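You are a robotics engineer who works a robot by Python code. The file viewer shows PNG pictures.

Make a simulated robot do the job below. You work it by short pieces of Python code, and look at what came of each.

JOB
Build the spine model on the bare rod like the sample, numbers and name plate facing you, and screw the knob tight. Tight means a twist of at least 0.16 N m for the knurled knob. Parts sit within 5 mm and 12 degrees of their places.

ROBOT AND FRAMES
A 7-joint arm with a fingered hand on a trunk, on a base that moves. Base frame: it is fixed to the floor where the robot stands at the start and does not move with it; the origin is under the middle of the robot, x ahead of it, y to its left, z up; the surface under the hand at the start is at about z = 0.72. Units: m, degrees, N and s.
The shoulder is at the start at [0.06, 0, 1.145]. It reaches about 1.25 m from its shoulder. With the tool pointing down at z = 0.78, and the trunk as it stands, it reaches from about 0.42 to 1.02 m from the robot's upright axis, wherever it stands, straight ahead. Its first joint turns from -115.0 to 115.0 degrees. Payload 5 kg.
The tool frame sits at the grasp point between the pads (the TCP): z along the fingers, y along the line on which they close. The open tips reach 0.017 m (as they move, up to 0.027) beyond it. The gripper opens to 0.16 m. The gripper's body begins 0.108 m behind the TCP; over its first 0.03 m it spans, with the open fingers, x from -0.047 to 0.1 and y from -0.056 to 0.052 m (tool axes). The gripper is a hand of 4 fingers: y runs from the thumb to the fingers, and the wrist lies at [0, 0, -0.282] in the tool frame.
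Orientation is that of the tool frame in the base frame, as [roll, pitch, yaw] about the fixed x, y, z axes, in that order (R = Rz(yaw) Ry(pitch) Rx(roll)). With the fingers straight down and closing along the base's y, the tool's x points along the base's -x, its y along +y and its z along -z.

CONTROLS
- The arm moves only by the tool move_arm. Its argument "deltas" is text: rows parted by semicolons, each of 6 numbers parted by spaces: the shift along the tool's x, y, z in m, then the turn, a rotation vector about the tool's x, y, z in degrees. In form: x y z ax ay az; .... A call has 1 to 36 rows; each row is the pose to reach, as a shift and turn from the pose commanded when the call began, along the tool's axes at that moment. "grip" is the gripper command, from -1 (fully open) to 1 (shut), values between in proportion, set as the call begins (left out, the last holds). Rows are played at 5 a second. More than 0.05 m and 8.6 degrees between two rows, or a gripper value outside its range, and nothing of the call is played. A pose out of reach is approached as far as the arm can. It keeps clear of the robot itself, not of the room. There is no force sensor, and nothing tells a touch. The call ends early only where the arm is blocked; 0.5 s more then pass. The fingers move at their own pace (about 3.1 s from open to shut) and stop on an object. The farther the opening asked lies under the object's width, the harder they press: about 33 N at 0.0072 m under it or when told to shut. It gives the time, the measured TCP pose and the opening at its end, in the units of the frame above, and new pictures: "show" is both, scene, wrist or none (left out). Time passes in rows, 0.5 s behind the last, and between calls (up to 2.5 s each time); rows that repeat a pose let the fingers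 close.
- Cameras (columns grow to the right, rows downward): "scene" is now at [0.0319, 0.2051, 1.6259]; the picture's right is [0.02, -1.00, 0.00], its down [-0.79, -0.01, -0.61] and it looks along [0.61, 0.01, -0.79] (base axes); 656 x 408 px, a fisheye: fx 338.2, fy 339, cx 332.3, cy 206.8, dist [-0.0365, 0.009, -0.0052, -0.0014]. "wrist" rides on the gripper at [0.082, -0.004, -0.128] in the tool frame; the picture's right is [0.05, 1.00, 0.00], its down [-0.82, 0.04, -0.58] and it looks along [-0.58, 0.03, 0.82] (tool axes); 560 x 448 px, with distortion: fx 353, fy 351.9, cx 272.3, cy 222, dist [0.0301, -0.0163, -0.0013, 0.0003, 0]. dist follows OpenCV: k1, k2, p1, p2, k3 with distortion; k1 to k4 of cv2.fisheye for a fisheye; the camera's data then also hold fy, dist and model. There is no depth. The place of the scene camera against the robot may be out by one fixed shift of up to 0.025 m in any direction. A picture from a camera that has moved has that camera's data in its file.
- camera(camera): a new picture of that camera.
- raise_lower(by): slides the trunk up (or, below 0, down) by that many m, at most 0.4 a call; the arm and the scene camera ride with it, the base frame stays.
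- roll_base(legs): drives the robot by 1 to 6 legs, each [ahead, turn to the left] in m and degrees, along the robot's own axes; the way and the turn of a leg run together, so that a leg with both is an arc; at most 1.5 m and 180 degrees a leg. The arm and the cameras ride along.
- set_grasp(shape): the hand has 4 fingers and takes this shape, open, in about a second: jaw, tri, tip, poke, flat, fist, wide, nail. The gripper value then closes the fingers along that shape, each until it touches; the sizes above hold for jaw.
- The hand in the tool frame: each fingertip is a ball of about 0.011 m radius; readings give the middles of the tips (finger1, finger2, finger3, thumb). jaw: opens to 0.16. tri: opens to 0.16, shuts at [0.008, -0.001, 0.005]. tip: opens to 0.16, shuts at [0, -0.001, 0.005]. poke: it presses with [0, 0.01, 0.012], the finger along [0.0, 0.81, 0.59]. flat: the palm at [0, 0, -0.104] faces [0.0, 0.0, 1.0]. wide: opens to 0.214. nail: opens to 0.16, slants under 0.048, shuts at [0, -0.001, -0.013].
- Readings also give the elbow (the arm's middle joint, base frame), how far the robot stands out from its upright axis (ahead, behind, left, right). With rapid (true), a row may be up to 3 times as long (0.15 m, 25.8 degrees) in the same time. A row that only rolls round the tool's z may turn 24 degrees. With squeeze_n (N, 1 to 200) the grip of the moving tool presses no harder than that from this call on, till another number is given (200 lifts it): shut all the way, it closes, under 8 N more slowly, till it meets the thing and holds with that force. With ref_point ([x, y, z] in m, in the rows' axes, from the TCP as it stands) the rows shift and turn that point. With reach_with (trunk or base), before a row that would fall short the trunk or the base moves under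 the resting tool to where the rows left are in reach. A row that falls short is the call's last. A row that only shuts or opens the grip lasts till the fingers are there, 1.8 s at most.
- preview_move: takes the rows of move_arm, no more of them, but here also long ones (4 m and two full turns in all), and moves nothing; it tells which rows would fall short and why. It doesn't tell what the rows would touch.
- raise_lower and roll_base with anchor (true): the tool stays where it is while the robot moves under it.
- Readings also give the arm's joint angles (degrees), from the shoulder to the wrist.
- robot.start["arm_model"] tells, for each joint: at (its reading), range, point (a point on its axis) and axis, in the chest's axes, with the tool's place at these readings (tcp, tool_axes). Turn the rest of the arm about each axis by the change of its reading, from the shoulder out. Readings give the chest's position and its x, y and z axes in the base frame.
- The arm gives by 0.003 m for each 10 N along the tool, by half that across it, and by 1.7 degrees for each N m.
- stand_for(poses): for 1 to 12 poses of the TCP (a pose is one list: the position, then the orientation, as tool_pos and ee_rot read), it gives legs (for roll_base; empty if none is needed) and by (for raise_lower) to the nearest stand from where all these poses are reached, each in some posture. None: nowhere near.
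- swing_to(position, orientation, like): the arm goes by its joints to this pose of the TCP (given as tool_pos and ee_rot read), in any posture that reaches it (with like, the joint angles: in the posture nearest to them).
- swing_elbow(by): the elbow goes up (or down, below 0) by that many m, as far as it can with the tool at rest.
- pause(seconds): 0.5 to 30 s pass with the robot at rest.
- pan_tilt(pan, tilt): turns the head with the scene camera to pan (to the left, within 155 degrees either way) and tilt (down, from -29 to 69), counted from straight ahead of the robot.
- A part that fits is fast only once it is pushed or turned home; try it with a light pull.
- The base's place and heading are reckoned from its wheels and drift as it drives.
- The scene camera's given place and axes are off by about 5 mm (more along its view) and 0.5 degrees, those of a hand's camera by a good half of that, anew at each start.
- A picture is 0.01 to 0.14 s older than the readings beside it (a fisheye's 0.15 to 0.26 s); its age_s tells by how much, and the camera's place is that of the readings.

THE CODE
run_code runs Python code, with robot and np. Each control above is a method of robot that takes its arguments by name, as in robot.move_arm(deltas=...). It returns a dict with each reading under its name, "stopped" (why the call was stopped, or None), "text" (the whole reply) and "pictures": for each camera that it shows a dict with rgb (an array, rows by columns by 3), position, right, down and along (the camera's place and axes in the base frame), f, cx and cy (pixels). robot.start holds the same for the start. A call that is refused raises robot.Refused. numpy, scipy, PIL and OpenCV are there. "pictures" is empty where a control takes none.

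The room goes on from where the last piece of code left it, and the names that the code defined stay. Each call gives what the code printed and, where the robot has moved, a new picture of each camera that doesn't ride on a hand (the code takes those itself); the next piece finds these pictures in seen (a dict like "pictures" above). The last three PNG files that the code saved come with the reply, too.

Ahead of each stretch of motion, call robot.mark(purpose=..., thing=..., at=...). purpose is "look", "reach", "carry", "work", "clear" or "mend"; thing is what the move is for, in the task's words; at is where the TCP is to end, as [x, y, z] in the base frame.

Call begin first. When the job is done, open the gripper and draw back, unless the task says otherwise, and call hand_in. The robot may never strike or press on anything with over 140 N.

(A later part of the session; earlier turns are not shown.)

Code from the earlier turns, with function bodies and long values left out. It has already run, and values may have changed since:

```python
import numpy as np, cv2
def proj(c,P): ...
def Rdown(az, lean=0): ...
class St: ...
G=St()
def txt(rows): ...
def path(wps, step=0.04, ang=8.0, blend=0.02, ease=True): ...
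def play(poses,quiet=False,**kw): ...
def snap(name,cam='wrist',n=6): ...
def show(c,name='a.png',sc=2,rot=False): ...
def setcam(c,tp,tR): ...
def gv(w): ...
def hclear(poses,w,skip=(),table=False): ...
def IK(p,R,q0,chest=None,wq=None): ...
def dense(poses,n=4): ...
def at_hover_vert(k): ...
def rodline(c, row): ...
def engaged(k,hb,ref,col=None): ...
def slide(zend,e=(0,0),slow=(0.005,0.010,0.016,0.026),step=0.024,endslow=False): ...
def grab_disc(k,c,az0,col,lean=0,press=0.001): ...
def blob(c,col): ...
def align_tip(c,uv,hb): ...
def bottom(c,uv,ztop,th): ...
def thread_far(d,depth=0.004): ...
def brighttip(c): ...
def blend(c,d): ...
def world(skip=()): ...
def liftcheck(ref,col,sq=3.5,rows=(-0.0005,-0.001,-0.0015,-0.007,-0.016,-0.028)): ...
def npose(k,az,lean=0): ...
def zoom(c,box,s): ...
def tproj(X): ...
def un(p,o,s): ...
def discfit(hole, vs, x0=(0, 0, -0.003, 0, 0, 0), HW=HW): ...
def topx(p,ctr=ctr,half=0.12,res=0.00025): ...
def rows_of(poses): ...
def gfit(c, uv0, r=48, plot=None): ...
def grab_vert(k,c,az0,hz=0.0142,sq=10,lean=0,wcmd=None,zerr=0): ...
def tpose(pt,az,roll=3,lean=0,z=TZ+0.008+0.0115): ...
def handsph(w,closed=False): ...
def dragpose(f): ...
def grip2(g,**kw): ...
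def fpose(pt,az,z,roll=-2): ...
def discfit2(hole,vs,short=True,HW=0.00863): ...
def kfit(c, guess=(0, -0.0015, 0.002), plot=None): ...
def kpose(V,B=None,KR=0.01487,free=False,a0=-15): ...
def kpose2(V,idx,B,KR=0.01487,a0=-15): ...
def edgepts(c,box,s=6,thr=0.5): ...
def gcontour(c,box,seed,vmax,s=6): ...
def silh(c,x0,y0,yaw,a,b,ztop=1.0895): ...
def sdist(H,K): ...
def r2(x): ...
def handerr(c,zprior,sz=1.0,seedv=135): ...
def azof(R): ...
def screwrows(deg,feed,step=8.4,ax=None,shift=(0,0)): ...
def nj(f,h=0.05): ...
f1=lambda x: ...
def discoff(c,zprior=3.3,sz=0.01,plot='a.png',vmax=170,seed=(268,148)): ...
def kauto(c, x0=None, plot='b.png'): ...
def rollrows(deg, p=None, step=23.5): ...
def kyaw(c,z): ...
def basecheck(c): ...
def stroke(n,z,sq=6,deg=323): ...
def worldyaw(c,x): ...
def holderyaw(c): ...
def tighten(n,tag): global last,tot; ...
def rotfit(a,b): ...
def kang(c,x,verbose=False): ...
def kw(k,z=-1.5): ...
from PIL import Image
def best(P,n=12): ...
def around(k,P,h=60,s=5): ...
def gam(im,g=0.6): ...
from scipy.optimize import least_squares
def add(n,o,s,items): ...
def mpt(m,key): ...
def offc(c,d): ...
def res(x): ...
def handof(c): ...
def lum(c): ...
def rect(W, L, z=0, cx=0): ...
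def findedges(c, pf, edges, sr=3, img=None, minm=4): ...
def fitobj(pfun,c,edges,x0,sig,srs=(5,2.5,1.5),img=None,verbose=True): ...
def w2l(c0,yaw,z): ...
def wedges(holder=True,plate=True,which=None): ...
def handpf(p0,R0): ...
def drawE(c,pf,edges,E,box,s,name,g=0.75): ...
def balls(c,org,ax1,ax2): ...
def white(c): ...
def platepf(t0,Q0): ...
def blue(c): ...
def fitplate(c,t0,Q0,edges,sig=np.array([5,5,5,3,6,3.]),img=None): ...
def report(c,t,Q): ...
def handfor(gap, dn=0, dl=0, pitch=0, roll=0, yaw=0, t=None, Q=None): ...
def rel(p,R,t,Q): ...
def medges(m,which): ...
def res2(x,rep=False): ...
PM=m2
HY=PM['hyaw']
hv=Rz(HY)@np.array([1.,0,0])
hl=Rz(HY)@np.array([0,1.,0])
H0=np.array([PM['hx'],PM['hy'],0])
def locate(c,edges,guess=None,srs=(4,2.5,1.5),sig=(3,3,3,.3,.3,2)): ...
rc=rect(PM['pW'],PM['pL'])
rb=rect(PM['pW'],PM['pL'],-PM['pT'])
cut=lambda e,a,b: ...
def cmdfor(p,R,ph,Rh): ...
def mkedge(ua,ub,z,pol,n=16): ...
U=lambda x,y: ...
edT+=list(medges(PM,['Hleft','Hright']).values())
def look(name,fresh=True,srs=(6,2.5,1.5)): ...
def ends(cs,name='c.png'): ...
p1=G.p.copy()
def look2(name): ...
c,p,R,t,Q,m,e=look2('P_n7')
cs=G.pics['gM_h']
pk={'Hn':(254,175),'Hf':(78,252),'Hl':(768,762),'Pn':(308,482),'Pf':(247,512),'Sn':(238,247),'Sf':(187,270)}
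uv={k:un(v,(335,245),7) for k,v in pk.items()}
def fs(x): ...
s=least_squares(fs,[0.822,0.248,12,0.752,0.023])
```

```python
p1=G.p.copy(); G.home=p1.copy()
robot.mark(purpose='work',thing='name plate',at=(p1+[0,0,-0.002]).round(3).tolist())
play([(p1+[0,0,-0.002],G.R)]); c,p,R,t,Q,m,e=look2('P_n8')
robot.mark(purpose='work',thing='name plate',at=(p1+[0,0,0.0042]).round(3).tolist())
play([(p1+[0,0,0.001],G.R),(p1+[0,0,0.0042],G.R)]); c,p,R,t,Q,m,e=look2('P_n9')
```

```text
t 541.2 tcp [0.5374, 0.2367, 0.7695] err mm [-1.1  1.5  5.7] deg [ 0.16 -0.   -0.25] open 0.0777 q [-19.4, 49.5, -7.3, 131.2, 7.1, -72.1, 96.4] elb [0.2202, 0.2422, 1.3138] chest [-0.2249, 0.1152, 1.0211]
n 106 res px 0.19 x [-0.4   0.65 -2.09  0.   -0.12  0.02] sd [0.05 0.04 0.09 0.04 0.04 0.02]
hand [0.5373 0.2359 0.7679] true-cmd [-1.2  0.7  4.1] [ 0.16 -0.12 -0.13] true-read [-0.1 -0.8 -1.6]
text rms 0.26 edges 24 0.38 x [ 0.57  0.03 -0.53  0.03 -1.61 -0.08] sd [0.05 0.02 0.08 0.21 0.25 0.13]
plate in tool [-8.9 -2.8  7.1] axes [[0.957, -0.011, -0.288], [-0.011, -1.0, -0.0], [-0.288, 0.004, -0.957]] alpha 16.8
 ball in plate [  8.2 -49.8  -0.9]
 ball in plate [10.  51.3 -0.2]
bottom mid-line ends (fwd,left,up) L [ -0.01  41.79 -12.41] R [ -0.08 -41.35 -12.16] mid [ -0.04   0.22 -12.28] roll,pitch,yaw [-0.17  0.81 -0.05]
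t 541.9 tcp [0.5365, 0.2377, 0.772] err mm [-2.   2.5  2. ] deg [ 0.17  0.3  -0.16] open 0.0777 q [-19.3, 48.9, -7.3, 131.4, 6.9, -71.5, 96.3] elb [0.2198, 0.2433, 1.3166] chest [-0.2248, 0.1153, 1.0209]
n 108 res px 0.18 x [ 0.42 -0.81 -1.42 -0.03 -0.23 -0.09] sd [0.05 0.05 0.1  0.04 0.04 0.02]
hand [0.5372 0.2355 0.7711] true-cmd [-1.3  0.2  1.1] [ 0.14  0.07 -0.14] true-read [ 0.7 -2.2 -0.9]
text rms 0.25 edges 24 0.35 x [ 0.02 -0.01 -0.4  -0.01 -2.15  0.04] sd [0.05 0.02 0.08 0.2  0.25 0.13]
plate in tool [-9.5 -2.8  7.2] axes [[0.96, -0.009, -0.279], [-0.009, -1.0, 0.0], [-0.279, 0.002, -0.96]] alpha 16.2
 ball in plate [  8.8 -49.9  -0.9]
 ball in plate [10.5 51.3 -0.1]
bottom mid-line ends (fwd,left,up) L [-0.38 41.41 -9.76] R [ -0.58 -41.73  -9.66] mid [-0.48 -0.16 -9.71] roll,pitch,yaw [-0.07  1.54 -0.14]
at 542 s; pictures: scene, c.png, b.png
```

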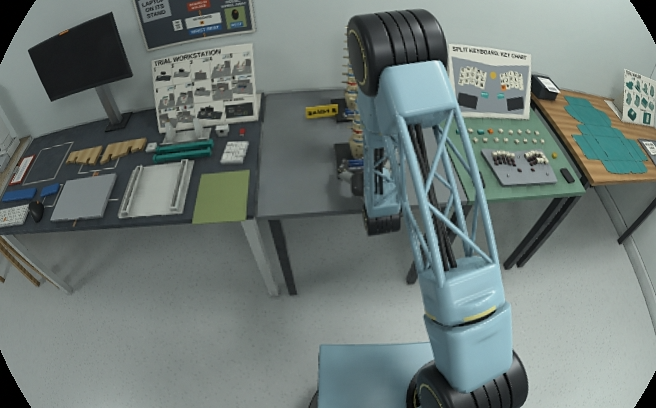

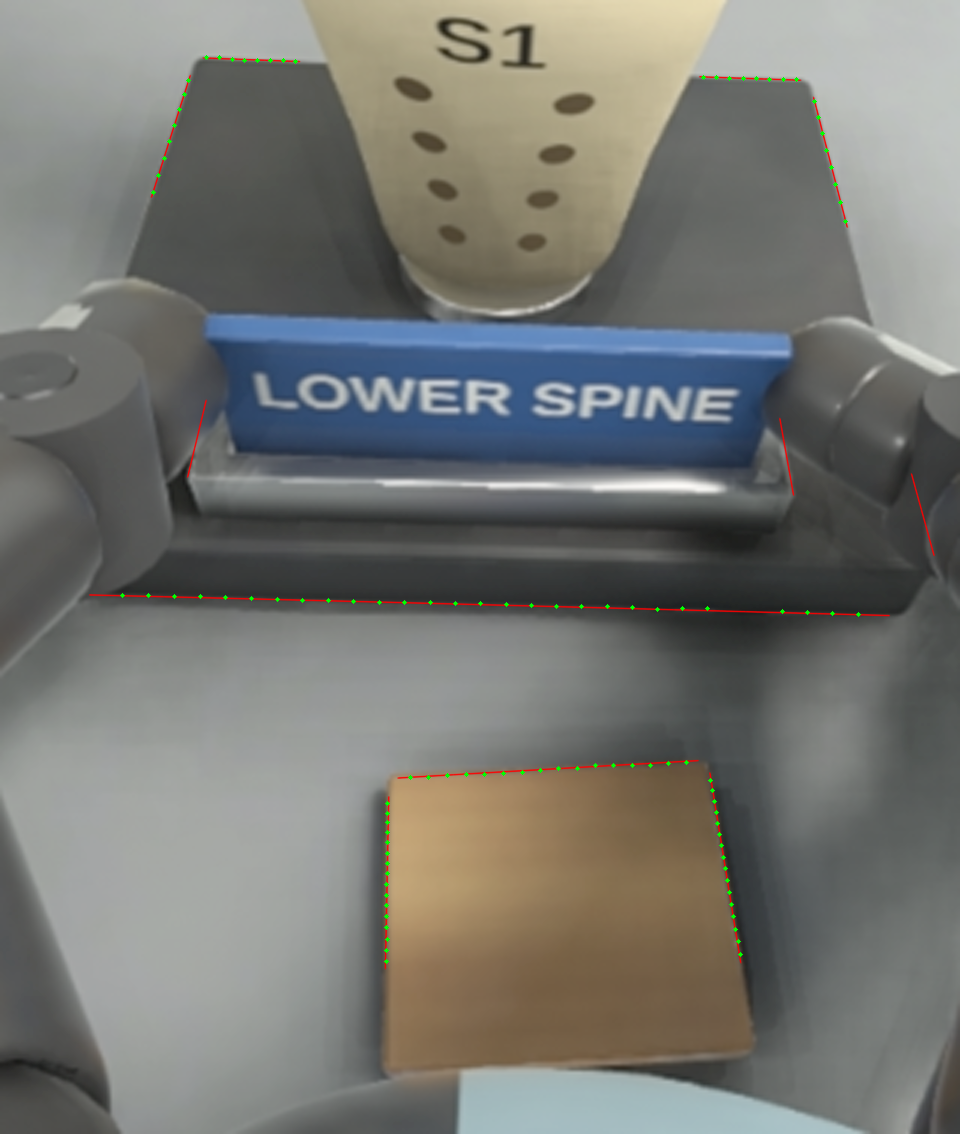

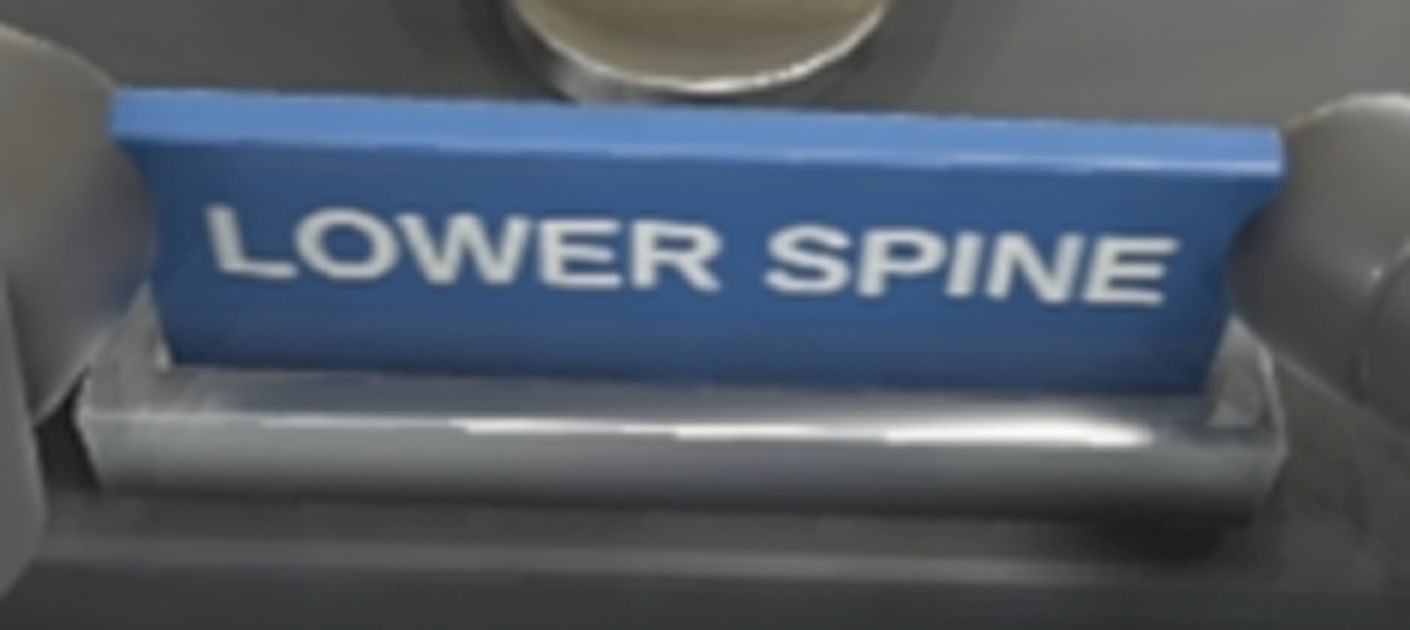

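```python
robot.mark(purpose='work',thing='name plate',at=G.home.round(3).tolist())
play([(G.home+[0,0,0.0012],G.R),(G.home+[0,0,-0.001],G.R)]); c,p,R,t,Q,m,e=look2('P_n10')
assert m[2]<-0.0118
end=H0-hv*0.105+[0,0,0.97]; Re=Rdown(HY,-78)
ps=[(G.p+[0,0,0.0008],G.R)]*2+[(G.p+[0,0,0.0015],G.R)]
keep=G.p.copy(); G.p=G.p+[0,0,0.0015]; ps+=path([(G.p-hv*0.04+[0,0,0.03],G.R),(end,Re)],0.035,8); G.p=keep
q=np.array(G.last['joint angles'])
for p_,R_ in ps[3::2]+ps[-1:]:
    q,e_=IK(p_,R_,q); print(p_.round(3),q.round(0),round(e_,2))
print(hclear(dense(ps),0.11,('plate',),table=True)); print(robot.preview_move(deltas=txt(rows_of(ps)))['text'])
```

```text
t 542.5 tcp [0.5369, 0.2377, 0.7698] err mm [-1.6  2.5  5. ] deg [ 0.15  0.1  -0.25] open 0.0777 q [-19.3, 49.5, -7.2, 131.2, 7.0, -72.0, 96.3] elb [0.2234, 0.2412, 1.3111] chest [-0.2249, 0.1153, 1.0211]
n 104 res px 0.21 x [ 0.25 -0.56 -2.2   0.01 -0.14  0.01] sd [0.05 0.04 0.1  0.05 0.04 0.02]
hand [0.5375 0.2357 0.7681] true-cmd [-1.1  0.5  3.3] [ 0.16 -0.04 -0.14] true-read [ 0.6 -2.  -1.7]
text rms 0.26 edges 24 0.35 x [ 0.37  0.01 -0.52 -0.09 -1.93 -0.12] sd [0.05 0.02 0.08 0.21 0.25 0.13]
plate in tool [-9.1 -2.8  7.1] axes [[0.959, -0.012, -0.283], [-0.012, -1.0, 0.002], [-0.283, 0.002, -0.959]] alpha 16.5
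 ball in plate [  8.3 -49.9  -1. ]
 ball in plate [10.2 51.3 -0.1]
bottom mid-line ends (fwd,left,up) L [  0.01  41.57 -12.47] R [ -0.22 -41.57 -12.14] mid [ -0.1    0.   -12.31] roll,pitch,yaw [-0.23  1.21 -0.16]
[0.531 0.234 0.772] [-19.  49.  -7. 132.   7. -73.  96.] 0.0
[0.493 0.231 0.814] [-20.  43.  -7. 139.   7. -74.  96.] 0.0
[0.472 0.23  0.874] [-20.  35.  -7. 144.   7. -73.  94.] 0.0
[0.451 0.229 0.934] [-21.  26.  -7. 147.   8. -70.  92.] 0.0
[0.439 0.228 0.97 ] [-21.  21.  -7. 149.   9. -67.  91.] 0.0
[0.439 0.228 0.97 ] [-21.  21.  -7. 149.   9. -67.  91.] 0.0
[(0.008, 'table'), (0.009, 'base'), (0.05, 'stack')]
would fall short: row 10, 11, 12 (row 10: joint 4 at its end (1 is at the shoulder); short by 0.01 m and 0.0 degrees; the last pose is in reach with the trunk moved by -0.1 m; with reach_with the robot looks for a place from which the rows are in reach)
fingertips at the last pose, as now bent (base frame): [[0.456, 0.129, 1.001], [0.448, 0.184, 0.971], [0.445, 0.136, 0.942], [0.437, 0.284, 0.971]]
at 543 s; pictures: scene, c.png, b.png
```

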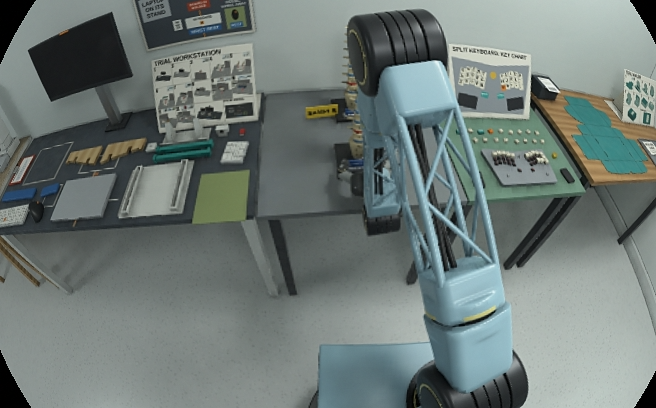

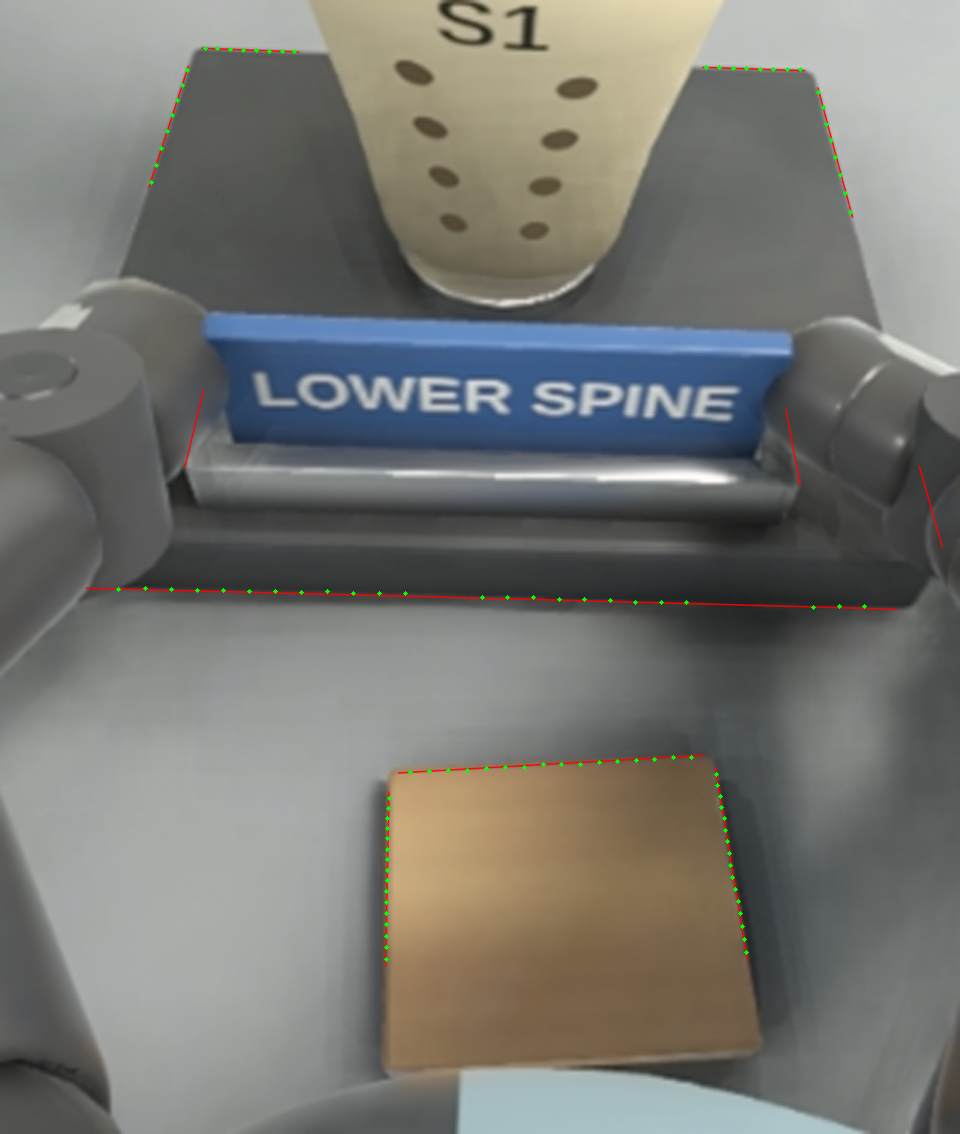

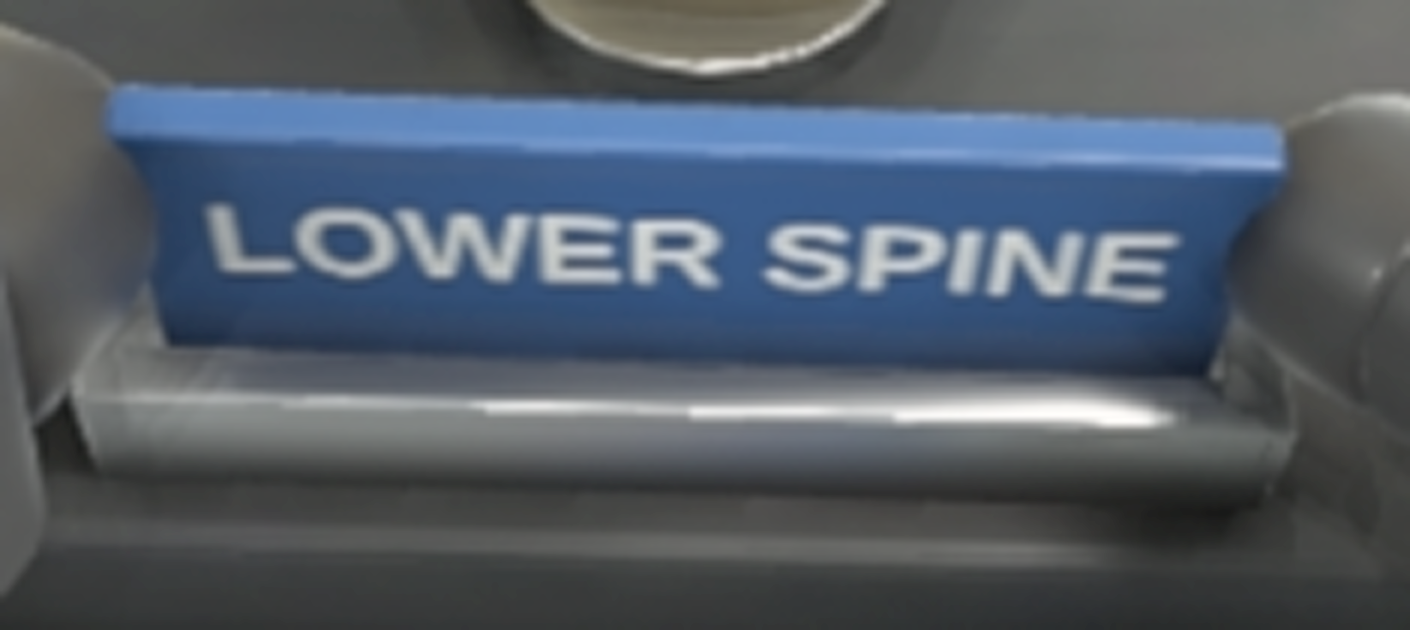

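```python
end=H0-hv*0.095+[0,0,1.07]; Re=Rdown(HY,-74)
ps=[(G.p+[0,0,0.0008],G.R)]*2+[(G.p+[0,0,0.0015],G.R)]
keep=G.p.copy(); G.p=G.p+[0,0,0.0015]; ps+=path([(G.p-hv*0.04+[0,0,0.035],G.R),(H0-hv*0.075+[0,0,0.93],Rdown(HY,-70)),(end,Re)],0.04,8); G.p=keep
print(hclear(dense(ps[4:]),0.12,('plate',),table=True)); pr=robot.preview_move(deltas=txt(rows_of(ps))); print(pr['text'])
if pr['text'].startswith('every'):
    robot.mark(purpose='clear',thing='name plate',at=end.round(3).tolist())
    play(ps,grip=gv(0.13)); c=snap('END_w',n=8); show(c,'a.png',2)
    cs=snap('END_s','scene',10); Image.fromarray(zoom(cs,(280,0,440,220),5)).save('b.png')
```

```text
[(0.016, 'table'), (0.018, 'base'), (0.059, 'stack')]
every row is in reach
fingertips at the last pose, as now bent (base frame): [[0.468, 0.129, 1.1], [0.459, 0.185, 1.07], [0.453, 0.136, 1.042], [0.447, 0.285, 1.071]]
t 547.2 tcp [0.4487, 0.2312, 1.0723] err mm [-0.   1.7  2.3] deg [ 0.27  0.02 -0.36] open 0.1298 q [-22.2, 3.5, -7.7, 144.3, 12.7, -42.1, 83.8] elb [-0.0976, 0.1359, 1.5184] chest [-0.2252, 0.1142, 1.0209]
at 547 s; pictures: scene, a.png, b.png
```

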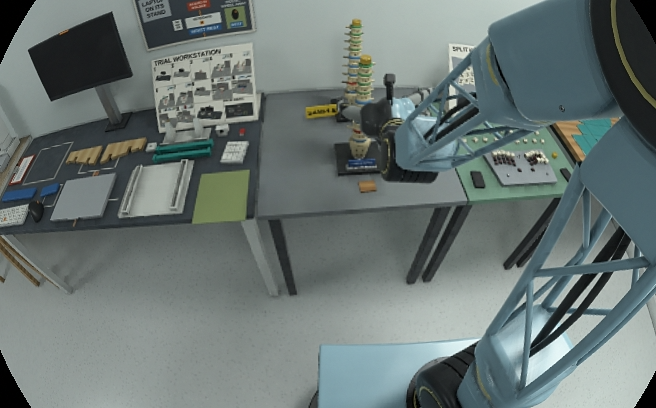

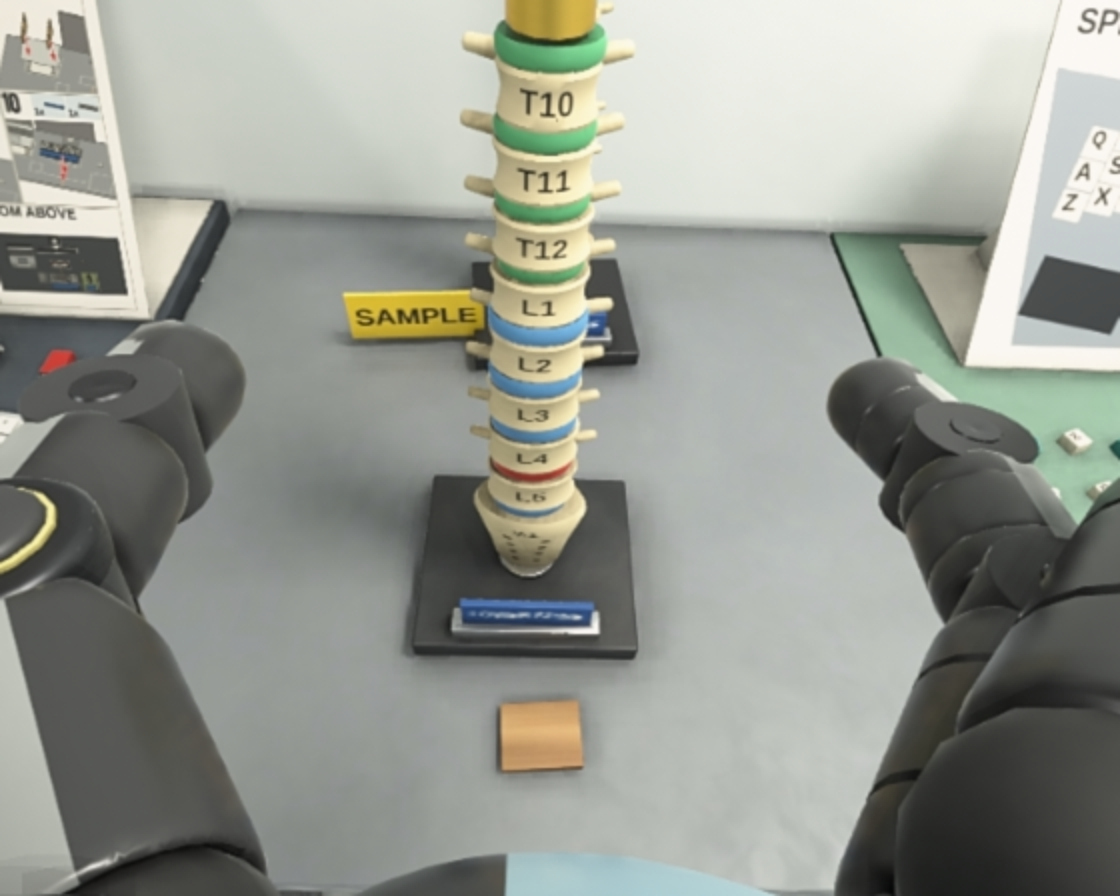

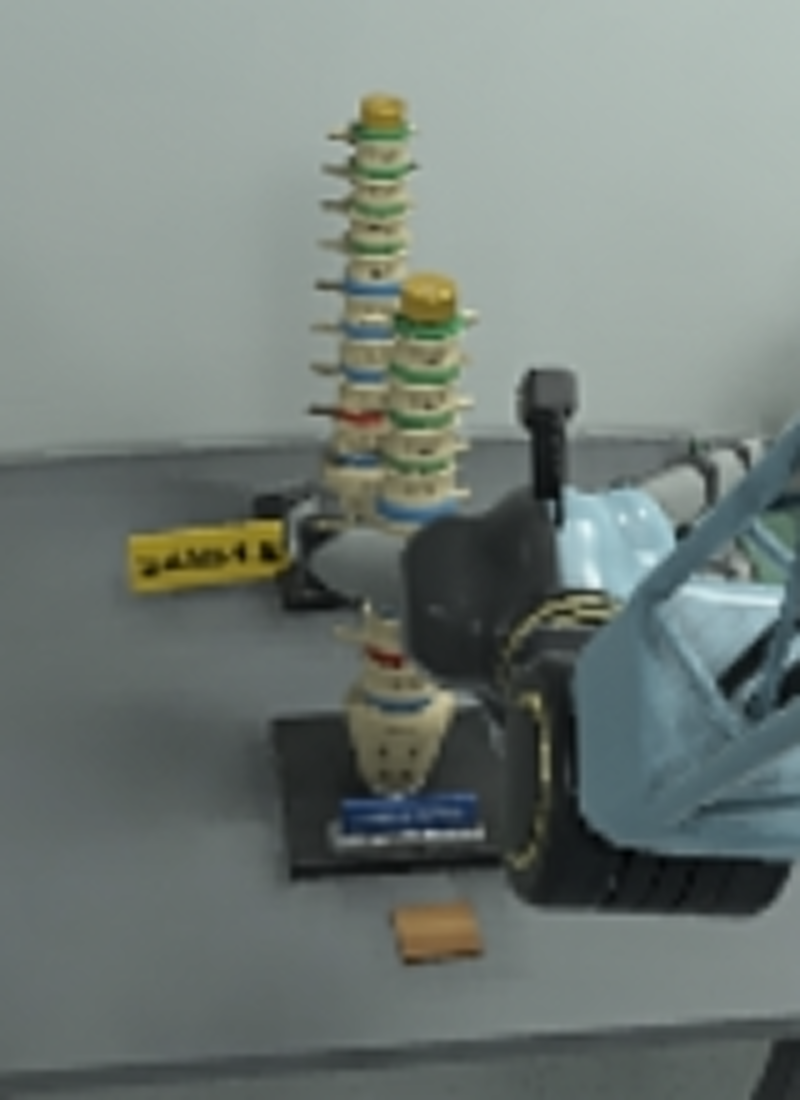

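```python
c=snap('END_w',n=20); setcam(c,c['tp']+np.array([0.3,-1.5,-0.3])/1000,c['tR'])
fh=w2l(H0,HY,PM['htop']); ed=[(fh(a),fh(b),2,0) for a,b in rect(PM['hW'],PM['hL']).values()]+[(fh(a),fh(b),2,0) for a,b in rect(0.005,0.083,0.0232).values()]
drawE(c,lambda X:proj(c,X),ed,[],np.array((200,270,330,340)),10,'a.png')
Image.fromarray(gam(zoom(c,(220,0,330,90),10),0.8)).save('b.png')
cs=snap('END_s','scene',24); Image.fromarray(zoom(cs,(335,10,385,85),14)).save('c.png')
for nm,P in(('mine',[0.5978,0.2435,1.106]),('sample',[0.875,0.257,1.106])): print(nm,((proj(cs,P)[0]-(335,10)+.5)*14).round(), 'per mm',((proj(cs,np.array(P)+[0,0,0.001])[0]-proj(cs,P)[0])*14).round(1))
```

```text
mine [463. 631.] per mm [ 0.3 -4.7]
sample [321. 122.] per mm [ 0.2 -3.8]
at 547 s; pictures: a.png, b.png, c.png
```

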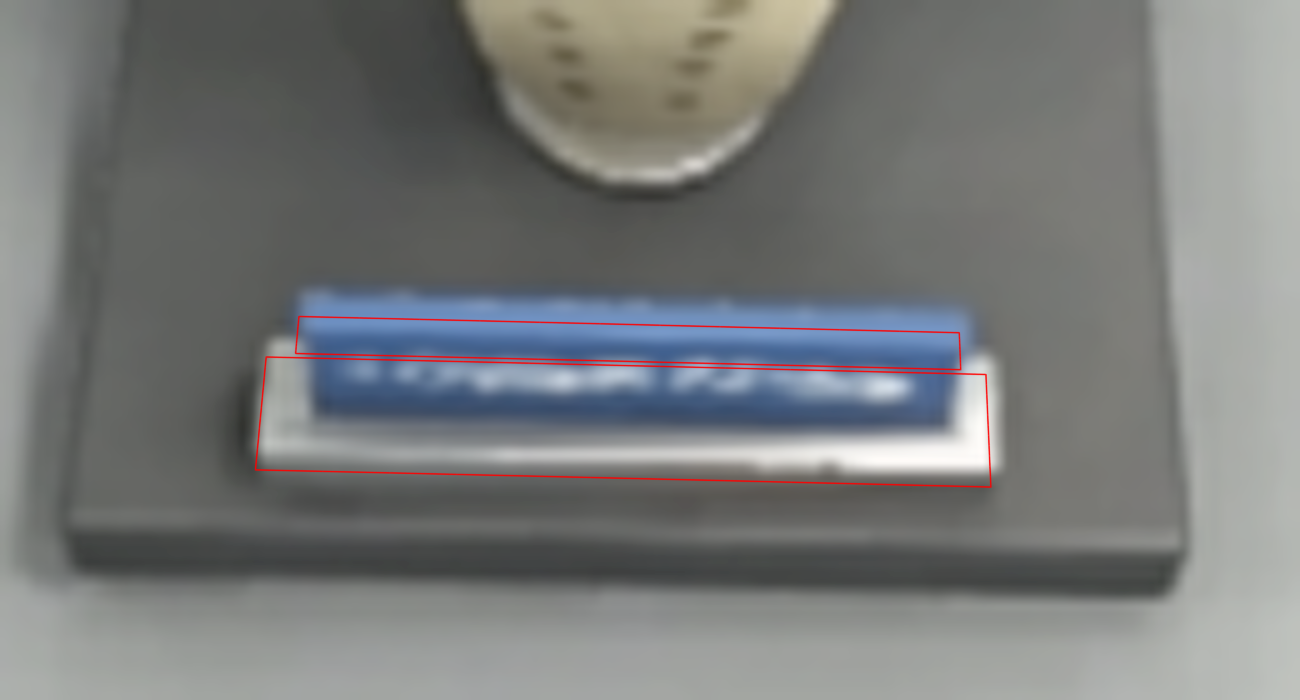

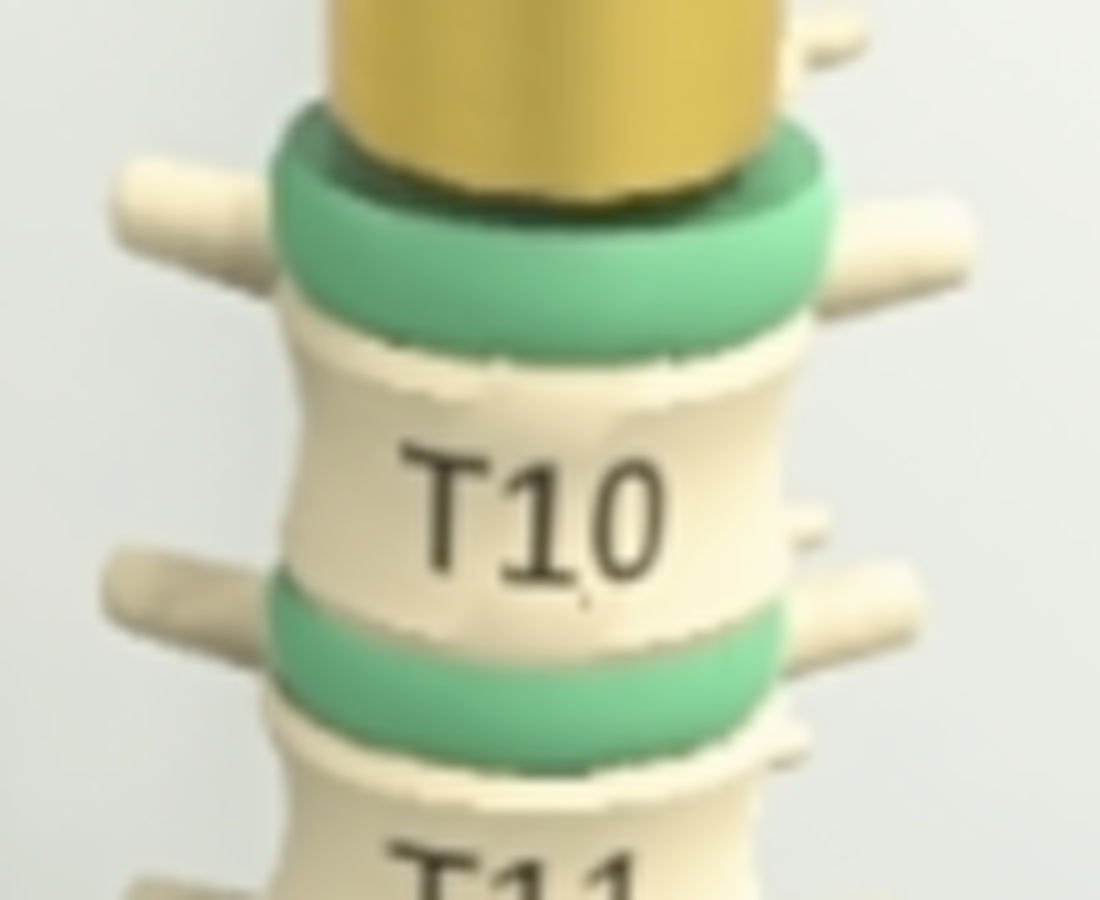

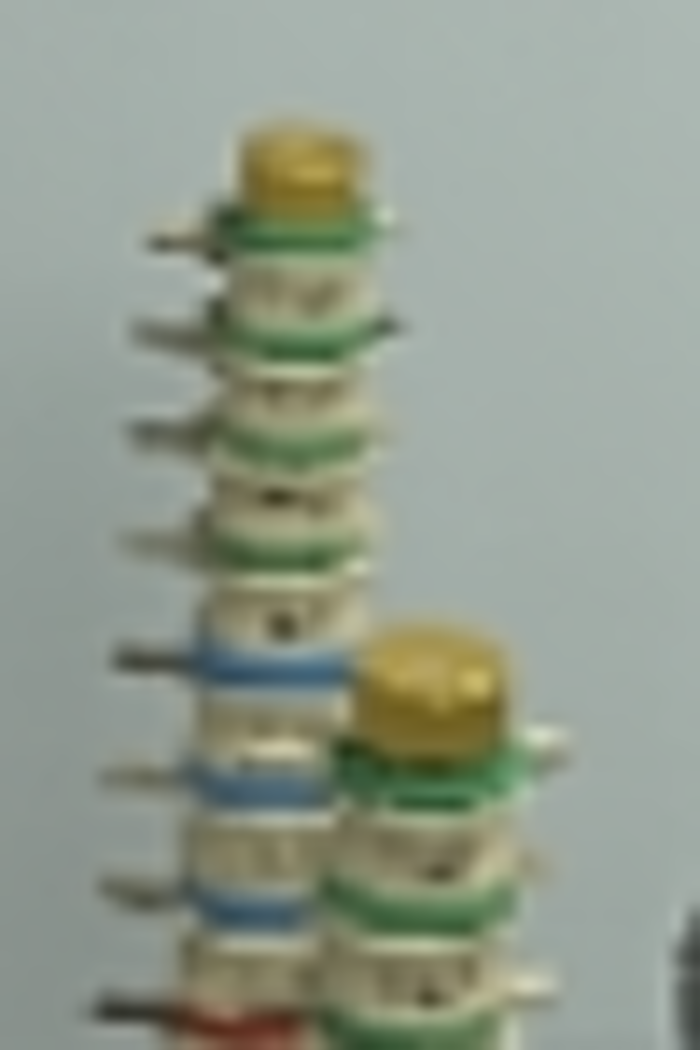

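Request:
hand_in()

```text
Handed in.
```

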